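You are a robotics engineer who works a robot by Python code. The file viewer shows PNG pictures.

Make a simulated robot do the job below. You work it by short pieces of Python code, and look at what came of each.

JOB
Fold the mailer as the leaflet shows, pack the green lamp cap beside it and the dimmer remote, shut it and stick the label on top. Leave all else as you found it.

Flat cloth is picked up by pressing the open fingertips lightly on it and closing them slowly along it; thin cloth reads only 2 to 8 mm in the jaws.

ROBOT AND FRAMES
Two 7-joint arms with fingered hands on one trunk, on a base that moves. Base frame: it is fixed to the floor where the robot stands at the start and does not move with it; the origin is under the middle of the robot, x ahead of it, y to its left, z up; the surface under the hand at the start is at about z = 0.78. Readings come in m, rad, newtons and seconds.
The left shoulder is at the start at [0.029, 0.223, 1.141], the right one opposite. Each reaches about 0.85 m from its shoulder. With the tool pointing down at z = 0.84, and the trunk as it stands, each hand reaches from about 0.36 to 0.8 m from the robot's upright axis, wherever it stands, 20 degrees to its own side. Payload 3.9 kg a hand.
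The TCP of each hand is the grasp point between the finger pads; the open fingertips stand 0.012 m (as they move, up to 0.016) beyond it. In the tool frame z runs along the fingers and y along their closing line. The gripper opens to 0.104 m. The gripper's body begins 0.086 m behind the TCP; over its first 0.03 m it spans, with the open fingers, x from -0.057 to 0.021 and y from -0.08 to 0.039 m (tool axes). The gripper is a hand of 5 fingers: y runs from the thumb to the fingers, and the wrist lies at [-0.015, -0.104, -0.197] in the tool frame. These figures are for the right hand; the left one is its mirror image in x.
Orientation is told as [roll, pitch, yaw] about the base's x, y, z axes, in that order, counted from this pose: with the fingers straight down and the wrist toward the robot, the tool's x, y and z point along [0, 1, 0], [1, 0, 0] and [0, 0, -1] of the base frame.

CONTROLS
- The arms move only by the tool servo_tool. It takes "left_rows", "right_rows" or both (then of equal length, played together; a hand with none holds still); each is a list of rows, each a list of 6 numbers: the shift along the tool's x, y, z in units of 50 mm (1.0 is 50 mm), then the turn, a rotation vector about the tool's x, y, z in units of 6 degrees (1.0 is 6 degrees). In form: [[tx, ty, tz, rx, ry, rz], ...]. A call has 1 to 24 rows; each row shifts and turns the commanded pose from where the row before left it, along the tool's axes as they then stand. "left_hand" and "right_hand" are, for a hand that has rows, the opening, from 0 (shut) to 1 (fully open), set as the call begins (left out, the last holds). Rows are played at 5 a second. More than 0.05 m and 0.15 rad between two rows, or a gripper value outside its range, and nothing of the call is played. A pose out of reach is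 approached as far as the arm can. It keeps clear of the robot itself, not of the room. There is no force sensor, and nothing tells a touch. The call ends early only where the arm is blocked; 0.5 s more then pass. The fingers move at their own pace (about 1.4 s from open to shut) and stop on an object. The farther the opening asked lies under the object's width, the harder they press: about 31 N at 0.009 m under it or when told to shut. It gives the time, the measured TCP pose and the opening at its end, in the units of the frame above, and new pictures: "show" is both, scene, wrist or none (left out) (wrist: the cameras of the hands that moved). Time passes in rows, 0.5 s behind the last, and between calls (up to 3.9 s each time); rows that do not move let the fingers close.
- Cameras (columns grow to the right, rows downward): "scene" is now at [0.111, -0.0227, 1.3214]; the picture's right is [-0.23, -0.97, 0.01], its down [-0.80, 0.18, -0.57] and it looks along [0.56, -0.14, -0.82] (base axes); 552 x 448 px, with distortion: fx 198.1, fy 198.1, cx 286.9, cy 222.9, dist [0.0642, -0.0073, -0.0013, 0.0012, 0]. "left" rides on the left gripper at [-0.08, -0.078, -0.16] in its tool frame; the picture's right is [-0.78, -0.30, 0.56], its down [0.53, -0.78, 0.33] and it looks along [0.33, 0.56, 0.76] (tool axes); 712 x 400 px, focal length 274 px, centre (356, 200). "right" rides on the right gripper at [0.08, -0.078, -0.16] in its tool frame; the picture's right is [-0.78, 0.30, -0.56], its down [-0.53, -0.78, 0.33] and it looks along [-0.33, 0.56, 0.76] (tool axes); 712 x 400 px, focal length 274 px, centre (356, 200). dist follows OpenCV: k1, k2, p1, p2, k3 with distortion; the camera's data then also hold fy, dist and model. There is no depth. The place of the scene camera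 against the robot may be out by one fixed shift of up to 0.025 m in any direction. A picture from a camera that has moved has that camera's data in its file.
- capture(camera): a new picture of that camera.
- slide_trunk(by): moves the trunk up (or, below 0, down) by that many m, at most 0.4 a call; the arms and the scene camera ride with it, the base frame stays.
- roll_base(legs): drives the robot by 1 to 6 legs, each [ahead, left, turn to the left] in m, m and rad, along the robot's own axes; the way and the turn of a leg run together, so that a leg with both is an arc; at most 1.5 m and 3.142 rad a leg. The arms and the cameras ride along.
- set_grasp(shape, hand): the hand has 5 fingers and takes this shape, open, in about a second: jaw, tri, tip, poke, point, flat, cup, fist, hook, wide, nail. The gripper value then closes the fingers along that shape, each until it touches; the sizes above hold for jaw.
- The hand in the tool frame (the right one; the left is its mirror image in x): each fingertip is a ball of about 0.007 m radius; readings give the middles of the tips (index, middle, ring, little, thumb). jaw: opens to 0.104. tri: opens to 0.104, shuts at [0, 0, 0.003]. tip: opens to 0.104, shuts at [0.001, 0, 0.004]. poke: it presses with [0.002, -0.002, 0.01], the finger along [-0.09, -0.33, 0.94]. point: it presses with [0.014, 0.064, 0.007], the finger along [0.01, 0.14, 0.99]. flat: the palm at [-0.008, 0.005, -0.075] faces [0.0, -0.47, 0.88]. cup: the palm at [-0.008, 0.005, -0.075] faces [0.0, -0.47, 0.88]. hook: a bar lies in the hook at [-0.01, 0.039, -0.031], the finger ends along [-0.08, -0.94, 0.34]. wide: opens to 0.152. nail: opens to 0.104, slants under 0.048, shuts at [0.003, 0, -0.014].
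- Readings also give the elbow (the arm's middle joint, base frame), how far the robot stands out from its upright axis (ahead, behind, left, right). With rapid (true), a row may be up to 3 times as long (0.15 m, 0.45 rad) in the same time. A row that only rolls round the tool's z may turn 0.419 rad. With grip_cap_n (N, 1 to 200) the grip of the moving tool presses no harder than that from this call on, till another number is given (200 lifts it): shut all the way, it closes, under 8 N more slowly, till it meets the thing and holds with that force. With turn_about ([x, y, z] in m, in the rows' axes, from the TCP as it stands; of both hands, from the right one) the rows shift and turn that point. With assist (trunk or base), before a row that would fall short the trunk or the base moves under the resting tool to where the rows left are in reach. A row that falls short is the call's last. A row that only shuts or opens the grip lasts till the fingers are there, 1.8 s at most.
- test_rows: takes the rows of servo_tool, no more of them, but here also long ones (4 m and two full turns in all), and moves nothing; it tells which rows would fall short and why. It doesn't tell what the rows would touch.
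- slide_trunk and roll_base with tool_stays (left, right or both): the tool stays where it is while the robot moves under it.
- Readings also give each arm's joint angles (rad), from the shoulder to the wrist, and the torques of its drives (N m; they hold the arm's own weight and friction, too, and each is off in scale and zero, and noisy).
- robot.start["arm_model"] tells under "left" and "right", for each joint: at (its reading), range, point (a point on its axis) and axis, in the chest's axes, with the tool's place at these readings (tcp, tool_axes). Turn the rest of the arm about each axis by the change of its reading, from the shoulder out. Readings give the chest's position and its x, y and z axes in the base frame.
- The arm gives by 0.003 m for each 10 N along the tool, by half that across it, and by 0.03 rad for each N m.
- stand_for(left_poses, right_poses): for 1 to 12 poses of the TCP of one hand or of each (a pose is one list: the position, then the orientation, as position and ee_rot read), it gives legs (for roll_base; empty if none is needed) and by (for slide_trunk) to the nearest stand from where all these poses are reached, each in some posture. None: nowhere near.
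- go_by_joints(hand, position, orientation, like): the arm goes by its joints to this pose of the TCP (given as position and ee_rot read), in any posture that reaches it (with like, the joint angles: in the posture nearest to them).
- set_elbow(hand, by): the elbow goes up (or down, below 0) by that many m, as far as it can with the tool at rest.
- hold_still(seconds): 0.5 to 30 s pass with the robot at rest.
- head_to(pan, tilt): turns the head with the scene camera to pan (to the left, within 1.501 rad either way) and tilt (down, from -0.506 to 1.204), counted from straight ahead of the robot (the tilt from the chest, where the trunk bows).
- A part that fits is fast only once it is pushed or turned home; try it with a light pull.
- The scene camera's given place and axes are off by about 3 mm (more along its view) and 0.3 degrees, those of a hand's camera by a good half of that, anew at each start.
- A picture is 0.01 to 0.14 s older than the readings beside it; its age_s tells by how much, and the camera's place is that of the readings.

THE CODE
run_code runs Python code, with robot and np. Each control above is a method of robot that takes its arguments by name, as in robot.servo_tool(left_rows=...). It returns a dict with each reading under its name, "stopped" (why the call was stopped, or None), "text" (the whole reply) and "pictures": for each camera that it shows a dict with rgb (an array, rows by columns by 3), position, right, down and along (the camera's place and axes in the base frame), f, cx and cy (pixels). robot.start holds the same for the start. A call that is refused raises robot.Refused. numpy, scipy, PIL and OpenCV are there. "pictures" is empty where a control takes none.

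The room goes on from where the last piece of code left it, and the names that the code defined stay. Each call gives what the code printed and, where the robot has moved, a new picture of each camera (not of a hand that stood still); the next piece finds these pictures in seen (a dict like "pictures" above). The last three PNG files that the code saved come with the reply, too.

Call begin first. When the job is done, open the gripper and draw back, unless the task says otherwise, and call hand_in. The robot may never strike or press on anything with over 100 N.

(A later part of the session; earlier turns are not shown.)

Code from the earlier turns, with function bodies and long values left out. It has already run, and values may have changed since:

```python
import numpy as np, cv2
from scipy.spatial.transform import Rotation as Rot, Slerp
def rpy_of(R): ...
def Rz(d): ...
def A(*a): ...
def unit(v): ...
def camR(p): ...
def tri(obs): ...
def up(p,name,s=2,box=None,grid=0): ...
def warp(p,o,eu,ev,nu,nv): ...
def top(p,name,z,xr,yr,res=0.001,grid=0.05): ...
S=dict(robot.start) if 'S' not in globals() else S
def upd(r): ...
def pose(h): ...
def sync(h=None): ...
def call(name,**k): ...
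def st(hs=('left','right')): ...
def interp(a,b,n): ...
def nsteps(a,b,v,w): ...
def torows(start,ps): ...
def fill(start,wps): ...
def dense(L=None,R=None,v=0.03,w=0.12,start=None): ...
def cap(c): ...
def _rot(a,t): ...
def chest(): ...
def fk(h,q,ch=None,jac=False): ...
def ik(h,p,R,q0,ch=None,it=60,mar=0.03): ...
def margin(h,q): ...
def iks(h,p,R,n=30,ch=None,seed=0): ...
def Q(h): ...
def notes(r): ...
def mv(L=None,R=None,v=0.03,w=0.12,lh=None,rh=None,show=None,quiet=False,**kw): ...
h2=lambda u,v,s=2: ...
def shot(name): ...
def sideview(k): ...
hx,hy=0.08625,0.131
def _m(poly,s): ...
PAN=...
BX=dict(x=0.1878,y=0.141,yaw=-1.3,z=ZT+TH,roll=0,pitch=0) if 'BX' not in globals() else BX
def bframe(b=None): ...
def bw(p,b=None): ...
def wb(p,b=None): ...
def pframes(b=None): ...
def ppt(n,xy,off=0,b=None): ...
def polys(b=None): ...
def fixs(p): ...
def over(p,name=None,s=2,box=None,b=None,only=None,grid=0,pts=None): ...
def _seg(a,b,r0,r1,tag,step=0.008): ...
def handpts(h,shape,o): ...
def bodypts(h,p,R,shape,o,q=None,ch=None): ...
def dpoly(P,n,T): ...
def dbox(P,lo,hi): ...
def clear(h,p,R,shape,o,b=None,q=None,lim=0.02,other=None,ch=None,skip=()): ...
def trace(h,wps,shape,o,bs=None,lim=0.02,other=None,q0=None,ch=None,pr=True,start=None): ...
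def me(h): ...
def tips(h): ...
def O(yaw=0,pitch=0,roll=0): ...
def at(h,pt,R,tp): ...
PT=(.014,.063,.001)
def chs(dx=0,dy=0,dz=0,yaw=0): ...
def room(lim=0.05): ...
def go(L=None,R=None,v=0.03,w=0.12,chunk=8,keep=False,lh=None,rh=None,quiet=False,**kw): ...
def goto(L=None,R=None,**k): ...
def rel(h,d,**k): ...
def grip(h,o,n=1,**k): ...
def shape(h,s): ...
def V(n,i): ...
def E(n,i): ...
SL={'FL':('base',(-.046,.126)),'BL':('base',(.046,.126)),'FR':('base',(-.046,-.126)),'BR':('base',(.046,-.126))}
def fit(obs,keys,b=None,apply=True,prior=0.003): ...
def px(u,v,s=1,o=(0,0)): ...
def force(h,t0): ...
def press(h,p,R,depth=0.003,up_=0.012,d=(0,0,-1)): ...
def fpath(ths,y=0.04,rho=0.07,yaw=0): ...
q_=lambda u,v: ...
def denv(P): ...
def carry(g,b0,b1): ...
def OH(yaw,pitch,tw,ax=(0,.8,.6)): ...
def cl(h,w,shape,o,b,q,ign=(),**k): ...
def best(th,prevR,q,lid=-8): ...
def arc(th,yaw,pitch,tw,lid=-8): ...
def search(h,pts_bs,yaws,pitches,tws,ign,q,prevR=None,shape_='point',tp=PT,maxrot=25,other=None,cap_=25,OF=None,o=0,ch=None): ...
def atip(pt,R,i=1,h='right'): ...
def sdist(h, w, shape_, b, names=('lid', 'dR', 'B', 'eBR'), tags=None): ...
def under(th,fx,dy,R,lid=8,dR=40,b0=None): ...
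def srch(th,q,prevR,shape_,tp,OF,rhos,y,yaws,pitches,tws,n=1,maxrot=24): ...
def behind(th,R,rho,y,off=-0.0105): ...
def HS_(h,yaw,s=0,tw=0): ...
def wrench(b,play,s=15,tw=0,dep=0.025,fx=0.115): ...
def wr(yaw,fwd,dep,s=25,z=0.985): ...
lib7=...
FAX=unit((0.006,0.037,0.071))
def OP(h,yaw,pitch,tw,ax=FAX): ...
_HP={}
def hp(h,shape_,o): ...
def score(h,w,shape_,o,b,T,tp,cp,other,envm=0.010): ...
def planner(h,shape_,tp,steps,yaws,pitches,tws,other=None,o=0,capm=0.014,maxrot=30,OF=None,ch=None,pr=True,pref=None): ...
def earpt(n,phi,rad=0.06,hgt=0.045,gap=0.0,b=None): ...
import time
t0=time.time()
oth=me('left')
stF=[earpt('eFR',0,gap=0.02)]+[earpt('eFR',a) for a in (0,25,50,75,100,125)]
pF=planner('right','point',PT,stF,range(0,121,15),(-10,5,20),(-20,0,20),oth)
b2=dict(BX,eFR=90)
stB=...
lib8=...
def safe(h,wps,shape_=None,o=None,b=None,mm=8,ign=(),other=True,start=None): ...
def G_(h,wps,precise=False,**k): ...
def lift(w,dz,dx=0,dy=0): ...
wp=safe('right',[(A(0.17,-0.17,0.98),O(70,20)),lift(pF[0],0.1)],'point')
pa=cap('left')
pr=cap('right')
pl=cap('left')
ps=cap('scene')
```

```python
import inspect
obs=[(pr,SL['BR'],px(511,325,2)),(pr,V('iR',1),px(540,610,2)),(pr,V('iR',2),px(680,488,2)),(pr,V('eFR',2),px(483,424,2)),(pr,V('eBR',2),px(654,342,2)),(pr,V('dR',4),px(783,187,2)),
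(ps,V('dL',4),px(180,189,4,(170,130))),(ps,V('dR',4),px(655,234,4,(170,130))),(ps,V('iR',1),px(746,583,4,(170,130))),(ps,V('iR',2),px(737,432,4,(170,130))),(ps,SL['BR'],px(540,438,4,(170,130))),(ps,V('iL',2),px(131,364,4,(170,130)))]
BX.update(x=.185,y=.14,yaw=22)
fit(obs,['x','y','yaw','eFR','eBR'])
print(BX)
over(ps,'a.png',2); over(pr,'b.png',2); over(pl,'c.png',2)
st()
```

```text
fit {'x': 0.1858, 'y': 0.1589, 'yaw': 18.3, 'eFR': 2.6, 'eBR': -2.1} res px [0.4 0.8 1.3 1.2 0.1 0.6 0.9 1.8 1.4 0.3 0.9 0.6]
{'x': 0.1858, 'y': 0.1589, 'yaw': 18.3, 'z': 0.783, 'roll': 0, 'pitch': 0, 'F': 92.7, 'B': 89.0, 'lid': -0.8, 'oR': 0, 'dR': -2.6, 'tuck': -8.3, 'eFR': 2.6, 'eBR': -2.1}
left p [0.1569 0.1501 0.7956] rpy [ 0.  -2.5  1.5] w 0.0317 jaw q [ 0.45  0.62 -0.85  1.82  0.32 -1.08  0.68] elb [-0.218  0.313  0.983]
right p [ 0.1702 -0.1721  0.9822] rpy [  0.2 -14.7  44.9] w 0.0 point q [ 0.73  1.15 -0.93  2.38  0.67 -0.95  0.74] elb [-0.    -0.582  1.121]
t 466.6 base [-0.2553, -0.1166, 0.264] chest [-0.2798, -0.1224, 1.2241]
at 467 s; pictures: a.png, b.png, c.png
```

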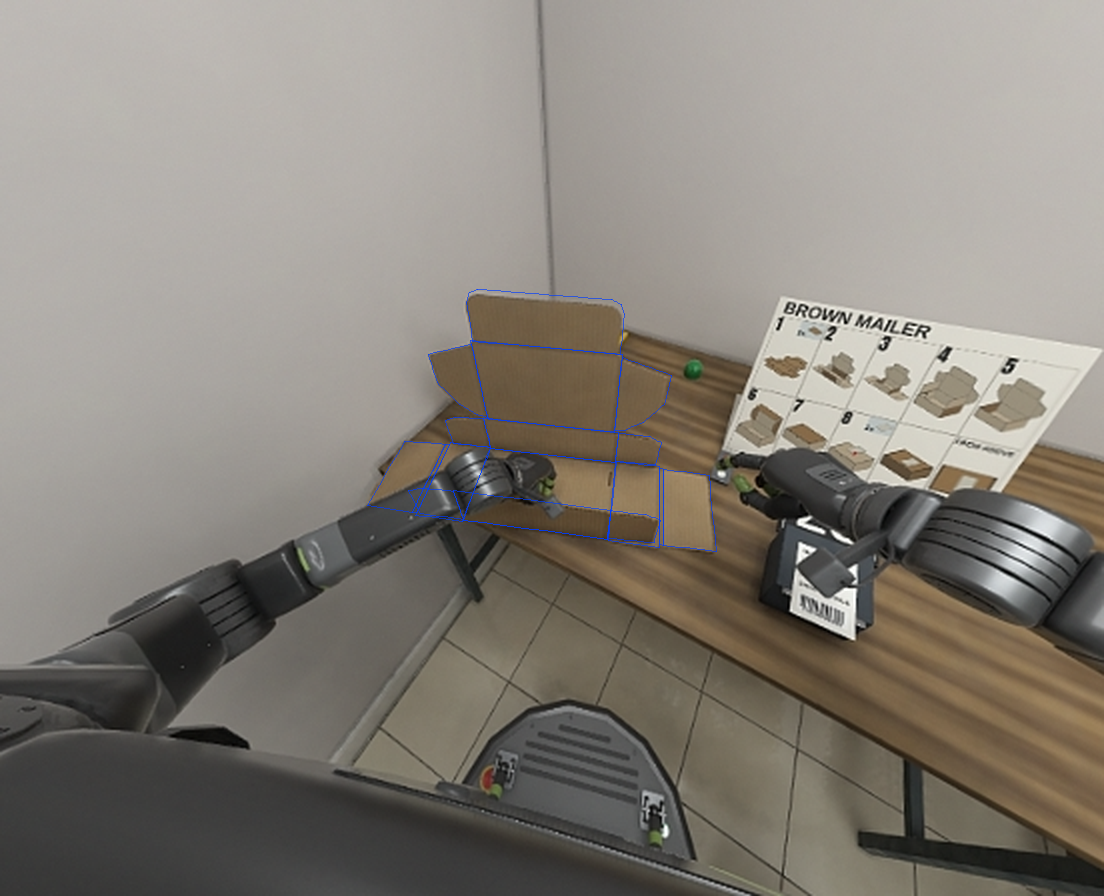

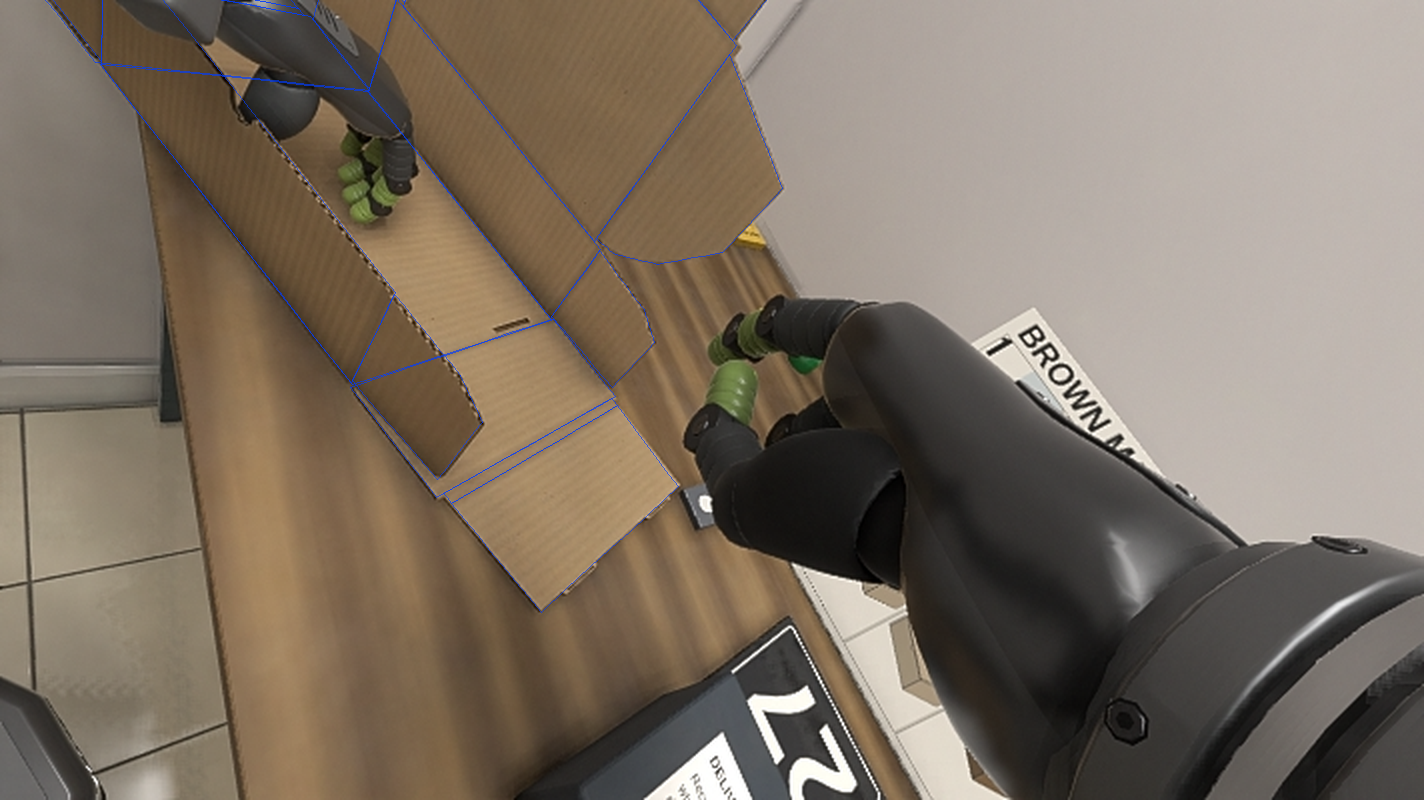

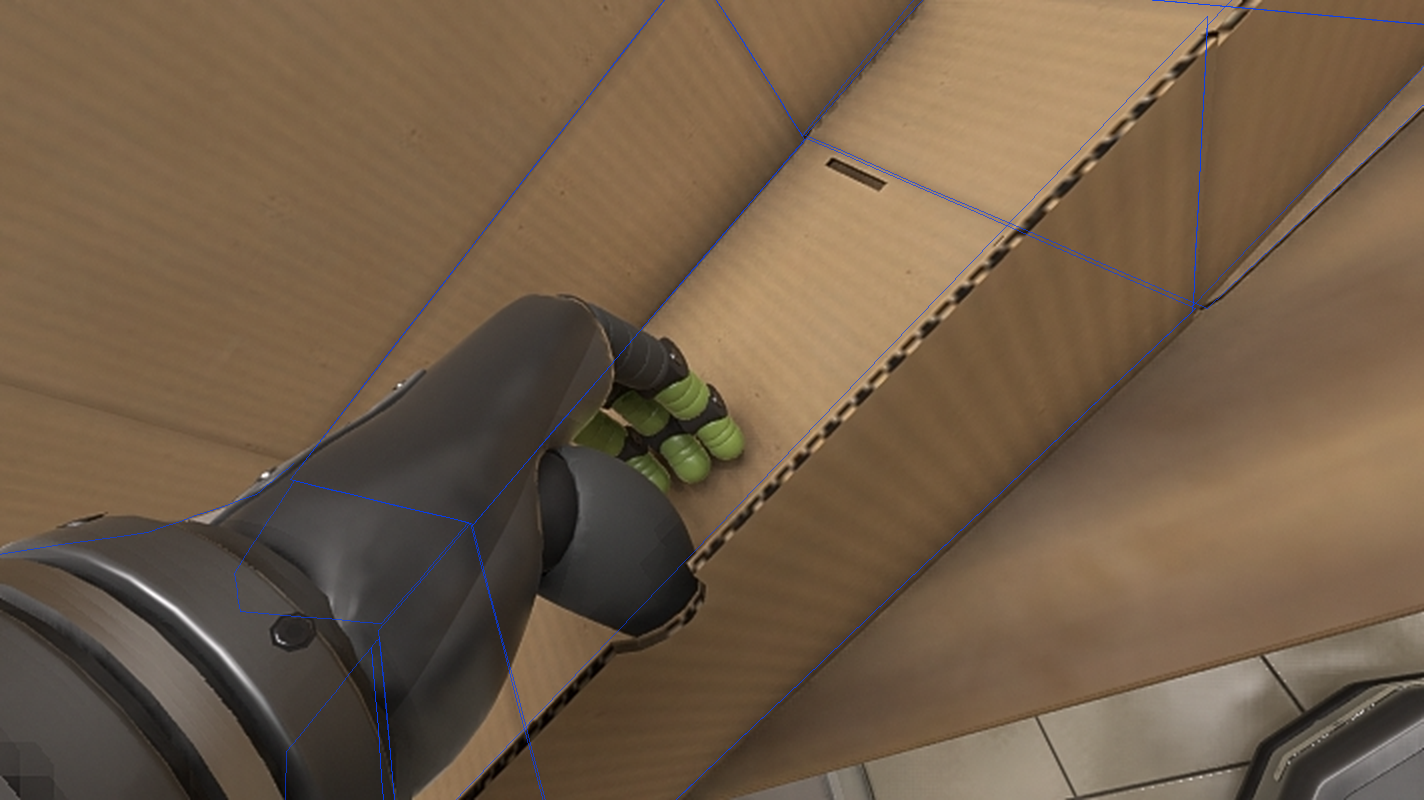

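```python
p,R=pose('left'); print(wb(p), clear('left',p,R,'jaw',.3,None,Q('left'),0.02))
ex=Rz(BX['yaw'])@A(1,0,0)
w=[(p+A(0,0,.006),R),(p+A(0,0,.012)+ex*.015,R),(p+A(0,0,.14)+ex*.015,R)]
trace('left',w,'jaw',.3)
def wallgrip(h,yb,hgt=0.06,b=None,dyaw=0,pitch=0):
    b=BX if b is None else b
    return (ppt('F',(-hx-hgt,yb),-0.001,b),O(b['yaw']+dyaw,pitch))
for b in (BX,dict(BX,x=.19,y=.10,yaw=0)):
  for h,yb in (('left',.085),('right',-.10),('right',-.17)):
    w_=wallgrip(h,yb,b=b); q,e=ik(h,*w_,Q(h)); print(h,w_[0],round(e,4),round(margin(h,q),2),q.round(1),fk(h,q)[2][3].round(2),clear(h,*w_,'jaw',.3,b,q,0.03))
```

```text
[-0.0302  0.0007  0.0126] {'base:fing': 3, 'base:thumb': 2, 'F:wrist': 16, 'F:thumb': 6, 'table:fing': 5, 'table:thumb': 4}
0 [0.157 0.15  0.802] e 0.000 m 0.69 [ 0.5  0.6 -0.8  1.8  0.3 -1.1  0.7] {'base:fing': 9, 'base:thumb': 8, 'F:thumb': 6, 'table:fing': 11, 'table:thumb': 10}
1 [0.171 0.155 0.808] e 0.000 m 0.73 [ 0.5  0.6 -0.8  1.8  0.4 -1.1  0.6] {'base:fing': 15, 'base:thumb': 14, 'table:fing': 17, 'table:thumb': 16}
2 [0.171 0.155 0.936] e 0.000 m 0.52 [ 0.7  0.6 -0.8  2.   0.6 -1.4  0.6] {}
left [0.079  0.2131 0.843 ] 0.0 0.39 [ 0.3  0.8 -0.7  2.1  0.3 -1.3  0.9] [-0.28  0.35  1.01] {'F:fing': 14, 'F:thumb': 15, 'eFL:fing': 14}
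right [0.137  0.0374 0.843 ] 0.0 0.41 [ 0.7  0.2 -1.2  1.8  0.1 -1.6  1.2] [ 0.03 -0.31  0.98] {'F:fing': 15, 'F:thumb': 15, 'eFR:fing': 13, 'eFR:thumb': 30}
right [ 0.159 -0.029  0.843] 0.0 0.46 [ 0.7  0.4 -1.2  1.9  0.2 -1.5  1.1] [ 0.03 -0.37  0.98] {'eFR:fing': 11, 'eFR:thumb': 17}
left [0.1056 0.185  0.843 ] 0.0 0.48 [ 0.4  0.8 -0.8  2.   0.5 -1.2  0.7] [-0.26  0.36  1.02] {'F:fing': 14, 'F:thumb': 15, 'eFL:fing': 14}
right [0.1056 0.     0.843 ] 0.0 0.14 [ 0.6  0.1 -1.2  1.9 -0.  -1.9  1.4] [ 0.   -0.31  0.96] {'F:fing': 15, 'F:thumb': 15, 'eFR:fing': 13, 'eFR:thumb': 30}
right [ 0.1056 -0.07    0.843 ] 0.0 0.15 [ 0.5  0.4 -1.2  2.1 -0.  -1.9  1.4] [-0.   -0.38  0.96] {'eFR:fing': 11, 'eFR:thumb': 17}
at 467 s; pictures: none, as the robot has not moved
```

```python
go(L=w[:2],v=0.008,quiet=True); go(L=w[2:],quiet=True)
shape('right','jaw'); grip('right',0.35,3); grip('left',0.35,1)
wl=wallgrip('left',.095,pitch=0); wr_=wallgrip('right',-.105,pitch=5)
safe('left',[lift(wl,.06)],'jaw',.35); safe('right',[lift(wr_,.12),lift(wr_,.06)],'jaw',.35,other=bodypts('left',*lift(wl,.06),'jaw',.35))
go(L=[lift(wl,.06)]); go(R=[lift(wr_,.12),lift(wr_,.06)])
print(clear('right',*wr_,'jaw',.35,None,None,0.05,bodypts('left',*wl,'jaw',.35)))
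pl=cap('left'); pr=cap('right'); ps=cap('scene')
over(pl,'a.png',1.5); over(pr,'b.png',1.5); over(ps,'c.png',3,(170,130,450,330))
```

```text
left at [0.1708 0.1541 0.7991] err [-0.3 -0.7 -8.5] [ 0.1 -0.2  0.2] w 0.0314 elb [-0.21  0.31  0.98] 
Traceback (most recent call last):
  File "code115", line 4, in <module>
    safe('left',[lift(wl,.06)],'jaw',.35); safe('right',[lift(wr_,.12),lift(wr_,.06)],'jaw',.35,other=bodypts('left',*lift(wl,.06),'jaw',.35))
                                           ~~~~^^^^^^^^^^^^^^^^^^^^^^^^^^^^^^^^^^^^^^^^^^^^^^^^^^^^^^^^^^^^^^^^^^^^^^^^^^^^^^^^^^^^^^^^^^^^^^^
RuntimeError: unsafe {'other:cam': (-32, 1)} set()
at 474 s; pictures: scene, right, left
```

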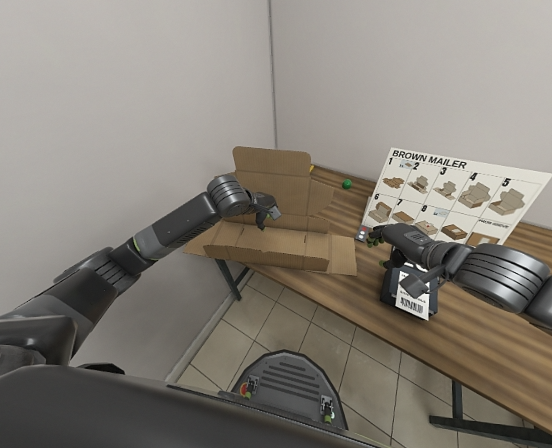

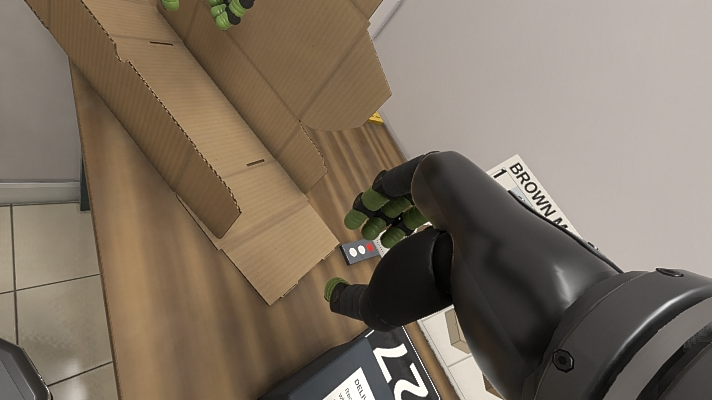

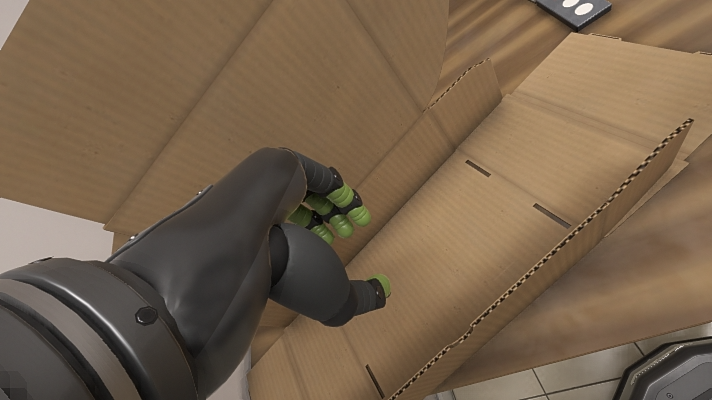

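```python
def eargrip(n,phi,rad=0.042,hgt=0.06,b=None,lead=0,pitch=0,flip=0):
    b=dict(BX if b is None else b,**{n:phi}); sx=-1 if n[1]=='F' else 1; sy=1 if n[2]=='L' else -1; sg=sx*sy
    yaw=b['yaw']+(0 if sx<0 else -180*sy)+sg*(phi+lead)+flip
    return (ppt(n,(sx*(hx+hgt),sy*(hy-.001+rad)),-0.001,b),O(yaw,pitch))
wl=wallgrip('left',.085,pitch=0); wr_=eargrip('eFR',2,pitch=3)
print(wl[0],wr_[0],np.degrees(rpy_of(wr_[1])))
safe('left',[lift(wl,.06)],'jaw',.35); safe('right',[lift(wr_,.12),lift(wr_,.06)],'jaw',.35,other=bodypts('left',*lift(wl,.06),'jaw',.35))
go(L=[lift(wl,.06)]); go(R=[lift(wr_,.12),lift(wr_,.06)])
print(clear('right',*wr_,'jaw',.35,None,None,0.05,bodypts('left',*wl,'jaw',.35)))
pl=cap('left'); pr=cap('right'); ps=cap('scene')
over(pl,'a.png',1.5); over(pr,'b.png',1.5); over(ps,'c.png',3,(170,130,450,330))
```

```text
[0.079  0.2131 0.843 ] [ 0.161  -0.0305  0.8429] [ 0.  -3.  20.3]
left at [0.0797 0.2161 0.9035] err [0.7 3.  0.5] [ 0.1 -0.1 -0.1] w 0.0361 elb [-0.26  0.37  1.03] {'left:wallL': 49}
right at [ 0.1634 -0.029   0.9015] err [ 2.4  1.5 -1.4] [ 0.2 -0.2  0.2] w 0.0365 elb [ 0.07 -0.38  1.01] {'left:wallL': 49}
{'F:fing': 36, 'F:palm': 46, 'F:thumb': 41, 'eFR:fing': 16, 'eFR:palm': 38, 'eFR:thumb': 18, 'other:cam': 25}
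at 479 s; pictures: scene, right, left, a.png, b.png, c.png
```

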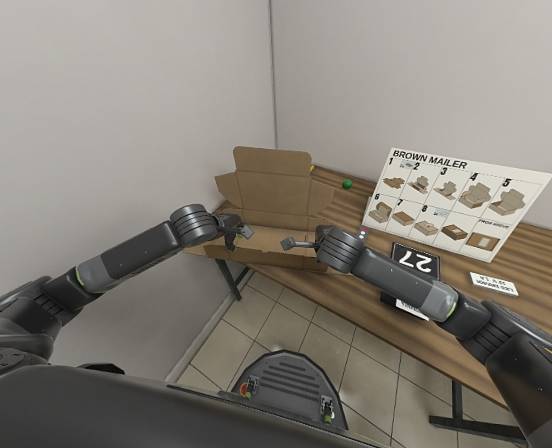

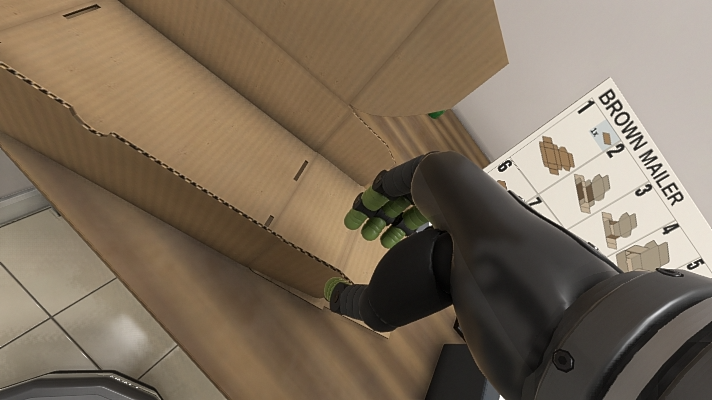

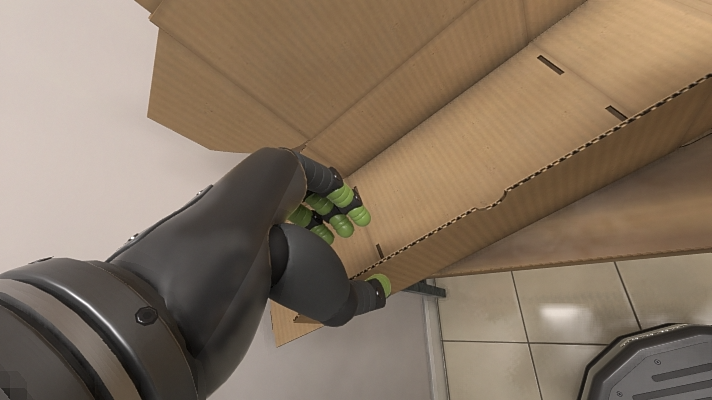

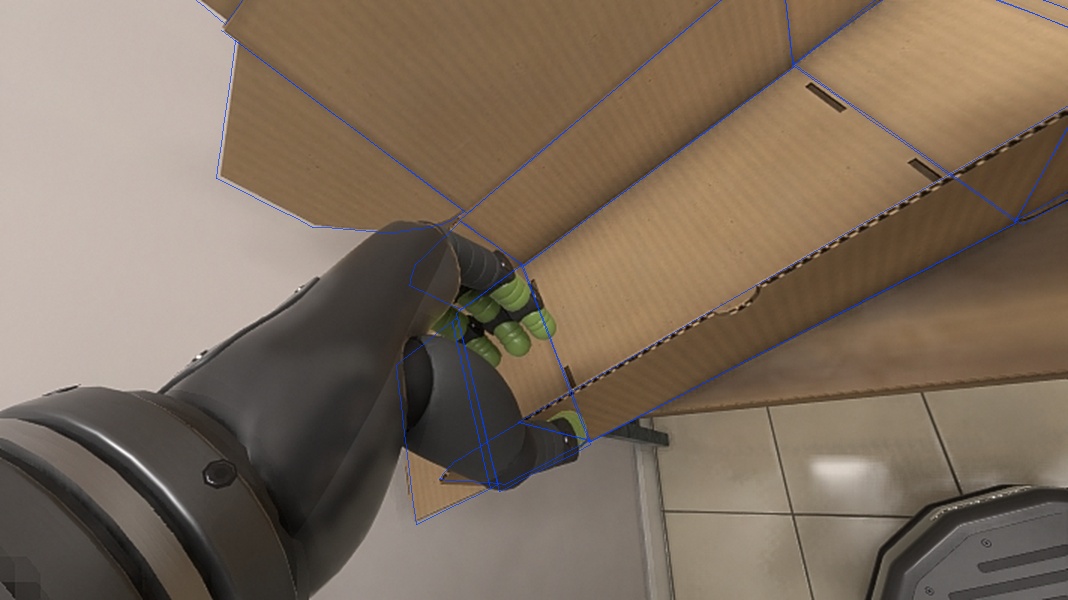

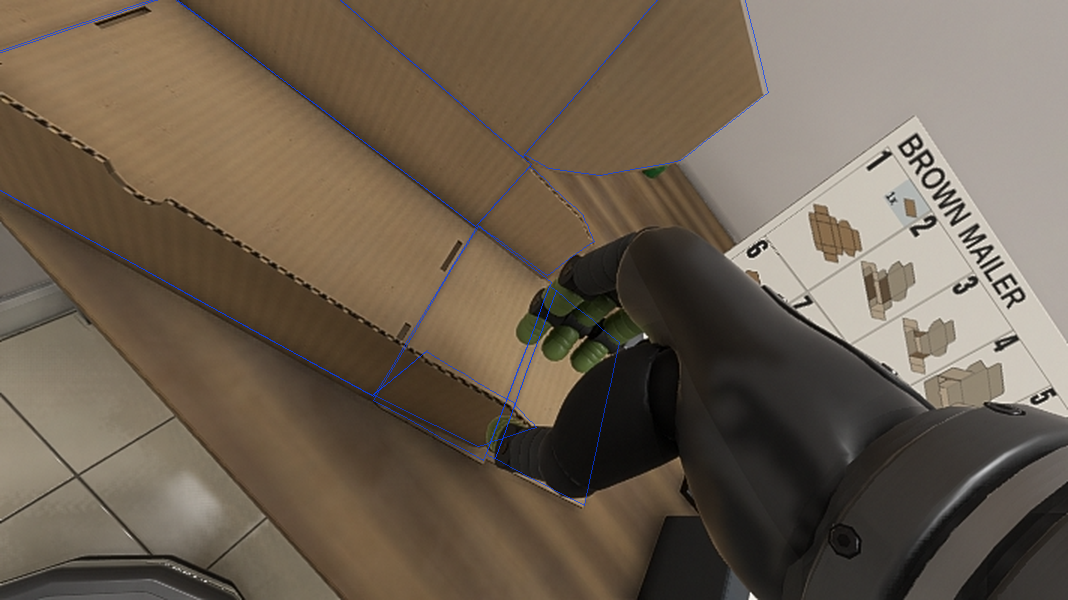

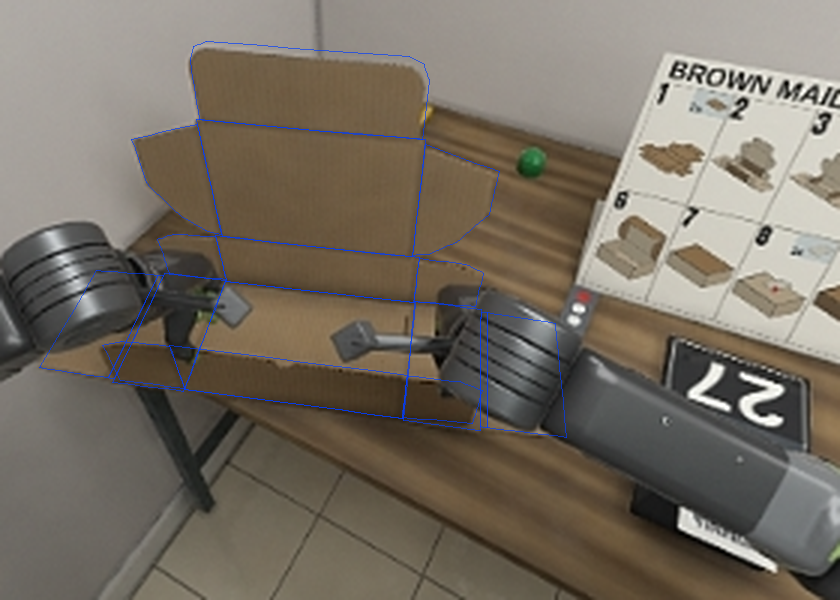

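```python
BX['tuck']=0
goto(L=[wl],R=[wr_],v=0.015)
r=call('servo_tool',left_rows=[[0]*6]*3,right_rows=[[0]*6]*3,left_hand=0.0,right_hand=0.0,grip_cap_n=25)
print(S['left_width'],S['right_width'])
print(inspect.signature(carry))
b0=dict(BX); b1=dict(BX,x=.19,y=.10,yaw=0)
def bint(b0,b1,t): return {k:(b0.get(k,0)+(b1.get(k,0)-b0.get(k,0))*t) for k in set(b0)|set(b1)}
def movewith(g,b0,b1,n='base'):
    t0,R0_=pframes(b0)[n]; t1,R1=pframes(b1)[n]; M=R1@R0_.T
    return (t1+M@(g[0]-t0),M@g[1])
ts=np.linspace(0,1,5)[1:]
WL=[lift(movewith(wl,b0,bint(b0,b1,t)),.002) for t in ts]; WR=[lift(movewith(wr_,b0,bint(b0,b1,t)),.002) for t in ts]
trace('left',WL,'jaw',0,[bint(b0,b1,t) for t in ts],0.0); trace('right',WR,'jaw',0,[bint(b0,b1,t) for t in ts],0.0)
for t in ts: print(polys(bint(b0,b1,t))['iR'][1:3,:2].ravel(),polys(bint(b0,b1,t))['iL'][1:3,:2].ravel())
```

```text
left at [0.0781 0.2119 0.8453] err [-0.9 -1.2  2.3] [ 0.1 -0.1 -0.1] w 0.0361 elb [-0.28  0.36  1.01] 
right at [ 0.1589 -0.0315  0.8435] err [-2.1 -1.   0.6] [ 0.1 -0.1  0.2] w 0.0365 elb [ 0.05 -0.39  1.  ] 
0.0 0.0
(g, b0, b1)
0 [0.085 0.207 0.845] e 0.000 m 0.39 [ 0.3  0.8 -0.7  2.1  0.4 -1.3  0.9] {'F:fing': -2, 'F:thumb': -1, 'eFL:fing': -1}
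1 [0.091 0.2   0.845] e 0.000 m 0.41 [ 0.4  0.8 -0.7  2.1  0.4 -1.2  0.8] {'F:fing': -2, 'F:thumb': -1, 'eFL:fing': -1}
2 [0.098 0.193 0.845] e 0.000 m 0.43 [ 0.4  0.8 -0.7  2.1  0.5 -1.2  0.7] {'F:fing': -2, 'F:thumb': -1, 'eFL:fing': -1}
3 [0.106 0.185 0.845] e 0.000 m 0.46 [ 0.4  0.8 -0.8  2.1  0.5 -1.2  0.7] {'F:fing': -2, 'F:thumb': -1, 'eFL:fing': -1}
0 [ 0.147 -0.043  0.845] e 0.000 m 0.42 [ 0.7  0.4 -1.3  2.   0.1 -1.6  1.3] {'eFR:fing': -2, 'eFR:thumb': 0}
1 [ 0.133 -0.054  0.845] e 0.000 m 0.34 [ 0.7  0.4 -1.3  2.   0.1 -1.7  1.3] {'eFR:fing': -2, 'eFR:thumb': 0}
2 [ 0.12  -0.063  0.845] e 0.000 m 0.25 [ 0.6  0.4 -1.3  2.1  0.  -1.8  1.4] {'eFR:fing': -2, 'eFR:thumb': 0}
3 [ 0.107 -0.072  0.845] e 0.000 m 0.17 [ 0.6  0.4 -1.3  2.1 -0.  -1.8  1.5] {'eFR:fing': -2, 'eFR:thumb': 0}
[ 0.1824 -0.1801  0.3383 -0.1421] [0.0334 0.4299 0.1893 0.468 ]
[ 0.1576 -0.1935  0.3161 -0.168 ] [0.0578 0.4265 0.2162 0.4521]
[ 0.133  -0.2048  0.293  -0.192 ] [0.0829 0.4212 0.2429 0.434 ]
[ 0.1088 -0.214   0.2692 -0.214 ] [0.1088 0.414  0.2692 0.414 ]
at 484 s; pictures: scene, right, left
```

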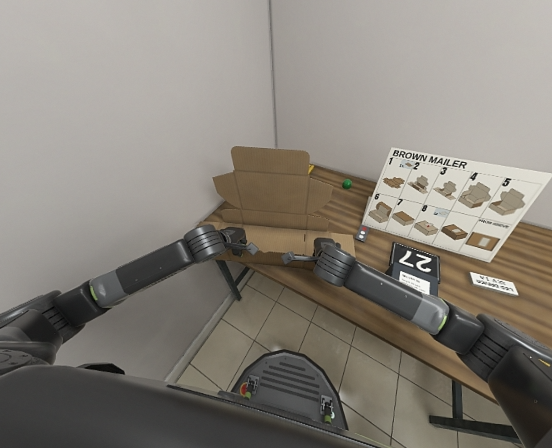

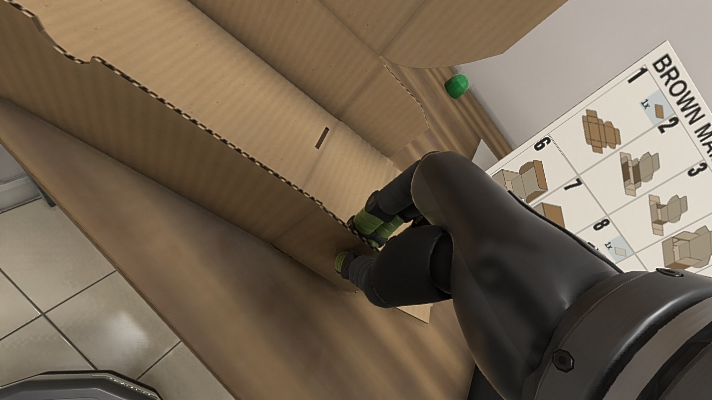

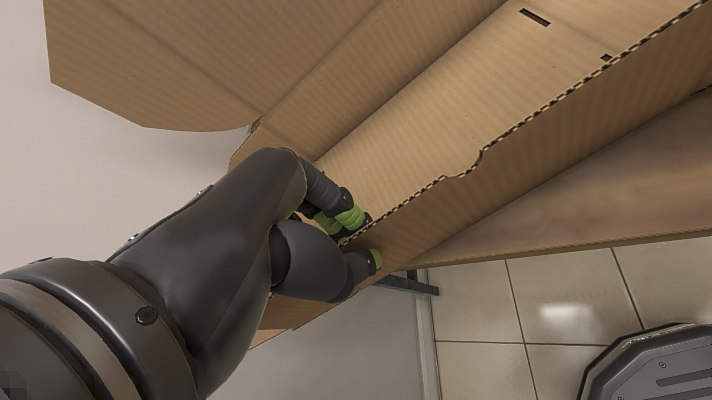

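```python
go(L=WL,R=WR,v=0.008,w=0.04)
BX.update(x=.19,y=.10,yaw=0)
pl=cap('left'); pr=cap('right'); ps=cap('scene')
over(pl,'a.png',2); over(pr,'b.png',2); over(ps,'c.png',3,(170,130,450,330))
```

```text
left at [0.107  0.1863 0.8465] err [1.4 1.3 1.5] [-0.5  0.2 -0.3] w 0.0 elb [-0.26  0.36  1.02] 
right at [ 0.1047 -0.07    0.8468] err [-2.3  2.   1.9] [ 0.2 -0.   0.1] w 0.0 elb [ 0.02 -0.39  0.97]
at 487 s; pictures: scene, right, left, a.png, b.png, c.png
```

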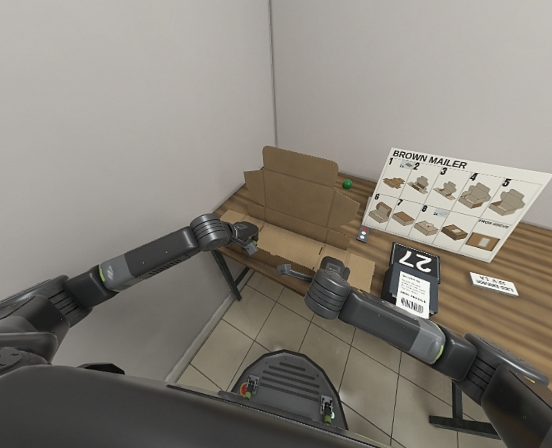

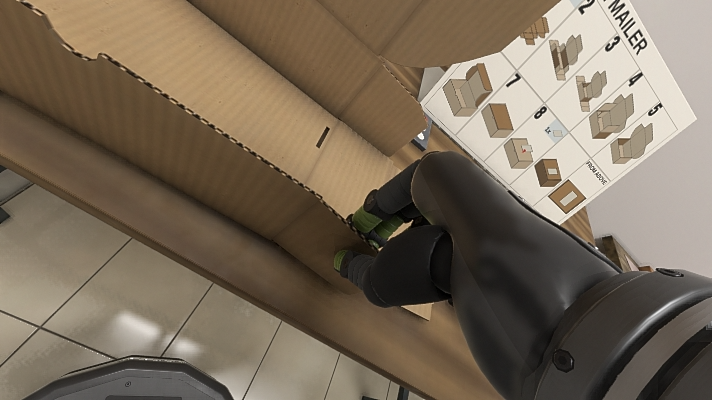

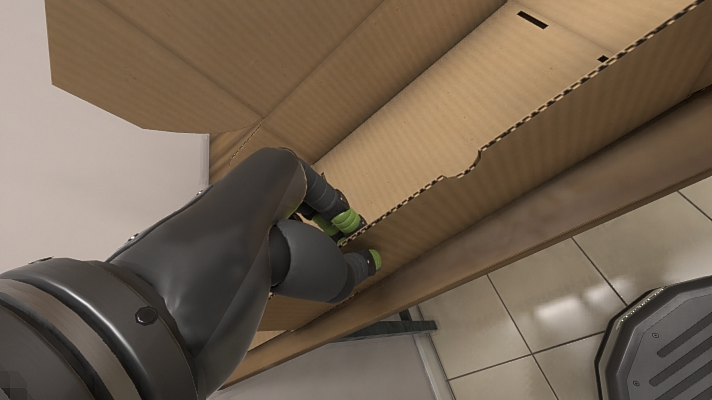

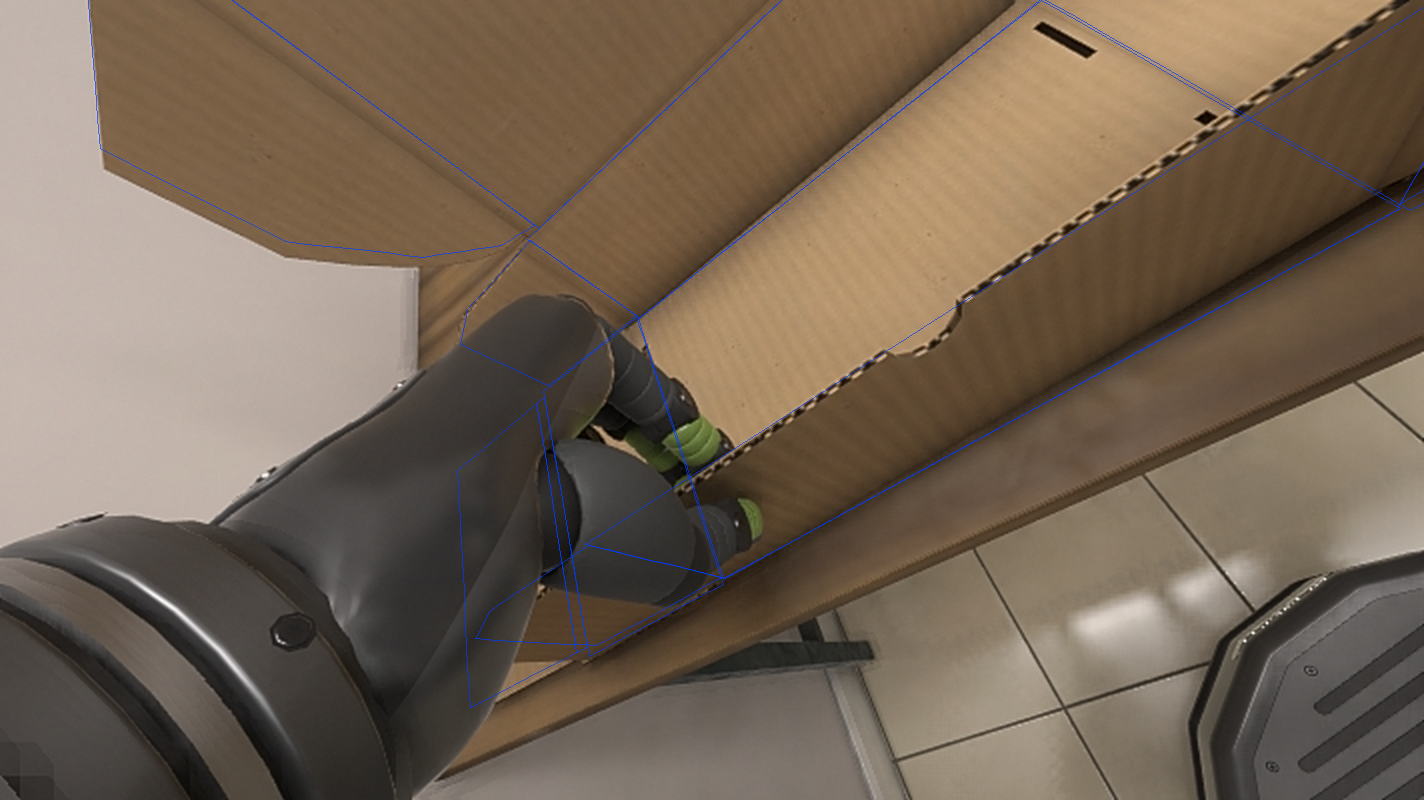

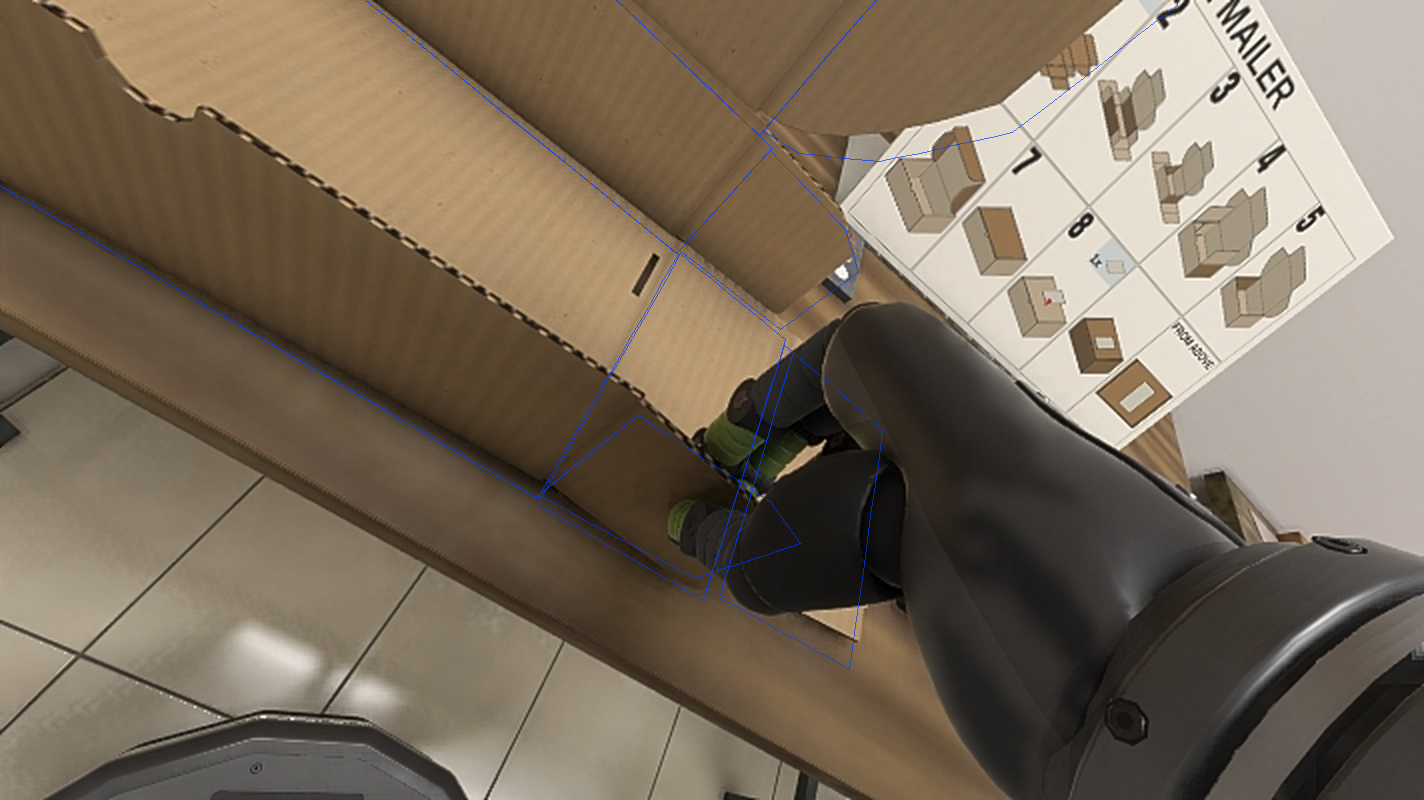

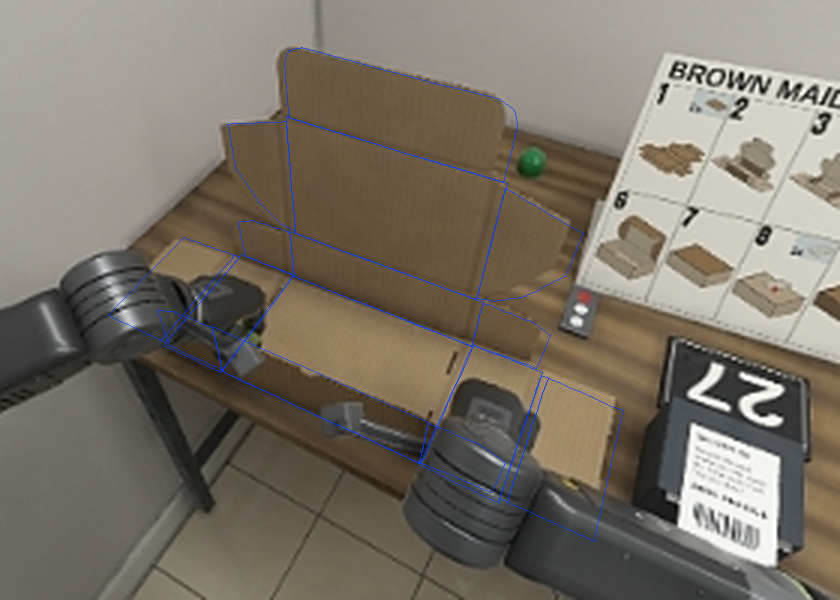

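```python
def earpath(n,phis,leads,rad=0.042,hgt=0.06,dz=0.002,b=None,pitch=0,flip=0):
    return [lift(eargrip(n,p_,rad,hgt,b,l_,pitch,flip),dz) for p_,l_ in zip(phis,leads)]
ph=[10,20,30,45,60,75,90,105,120]; ld=[5,8,10,10,10,10,10,10,10]
WR=earpath('eFR',ph,ld)
q=trace('right',WR,'jaw',0,[dict(BX,eFR=p_) for p_ in ph],0.03,me('left'))
print(fk('right',q)[2][3])
```

```text
0 [ 0.113 -0.072  0.845] e 0.000 m 0.26 [ 0.6  0.5 -1.3  2.1  0.1 -1.6  1.3] {'F:fing': 28, 'eFR:fing': -1, 'eFR:thumb': -1}
1 [ 0.12  -0.07   0.844] e 0.000 m 0.38 [ 0.7  0.6 -1.3  2.1  0.2 -1.4  1.1] {'F:fing': 27, 'eFR:fing': -2, 'eFR:thumb': -1}
2 [ 0.127 -0.067  0.844] e 0.000 m 0.39 [ 0.7  0.6 -1.3  2.1  0.4 -1.3  0.9] {'F:fing': 27, 'eFR:fing': -2, 'eFR:thumb': -1}
3 [ 0.136 -0.06   0.844] e 0.000 m 0.44 [ 0.8  0.7 -1.3  2.   0.6 -1.1  0.7] {'F:fing': 27, 'eFR:fing': -2, 'eFR:thumb': -1}
4 [ 0.142 -0.052  0.843] e 0.000 m 0.53 [ 0.9  0.7 -1.4  1.9  0.8 -0.9  0.3] {'F:fing': 27, 'eFR:fing': -2, 'eFR:thumb': -1}
5 [ 0.147 -0.042  0.843] e 0.000 m 0.64 [ 1.   0.7 -1.5  1.8  1.2 -0.8 -0.1] {'F:fing': 25, 'eFR:fing': -2, 'eFR:thumb': -1}
6 [ 0.149 -0.031  0.843] e 0.000 m 0.76 [ 1.1  0.6 -1.5  1.7  1.5 -0.8 -0.5] {'F:fing': 20, 'eFR:fing': -2, 'eFR:thumb': -1}
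7 [ 0.147 -0.02   0.843] e 0.000 m 0.90 [ 1.1  0.5 -1.5  1.5  1.7 -1.  -0.9] {'F:fing': 12, 'eFR:fing': -2, 'eFR:thumb': -1}
8 [ 0.143 -0.01   0.843] e 0.000 m 0.82 [ 1.1  0.4 -1.5  1.4  1.8 -1.1 -1.2] {'F:fing': 3, 'lid:wrist': 29, 'eFR:fing': -2, 'eFR:thumb': -1, 'dR:wrist': 13, 'dR:fore': 27}
[ 0.1155 -0.3595  1.0911]
at 487 s; pictures: none, as the robot has not moved
```

```python
go(R=WR[:5],v=0.008,w=0.09)
pl=cap('left'); pr=cap('right'); ps=cap('scene')
b=dict(BX,eFR=60)
over(pl,'a.png',2,b=b); over(pr,'b.png',2,b=b); over(ps,'c.png',3,(170,130,450,330),b=b)
```

```text
right at [ 0.1455 -0.0534  0.8433] err [ 3.1 -1.5  0.1] [-0.1 -0.2 -0.4] w 0.0 elb [ 0.08 -0.46  1.06]
at 491 s; pictures: scene, right, a.png, b.png, c.png
```

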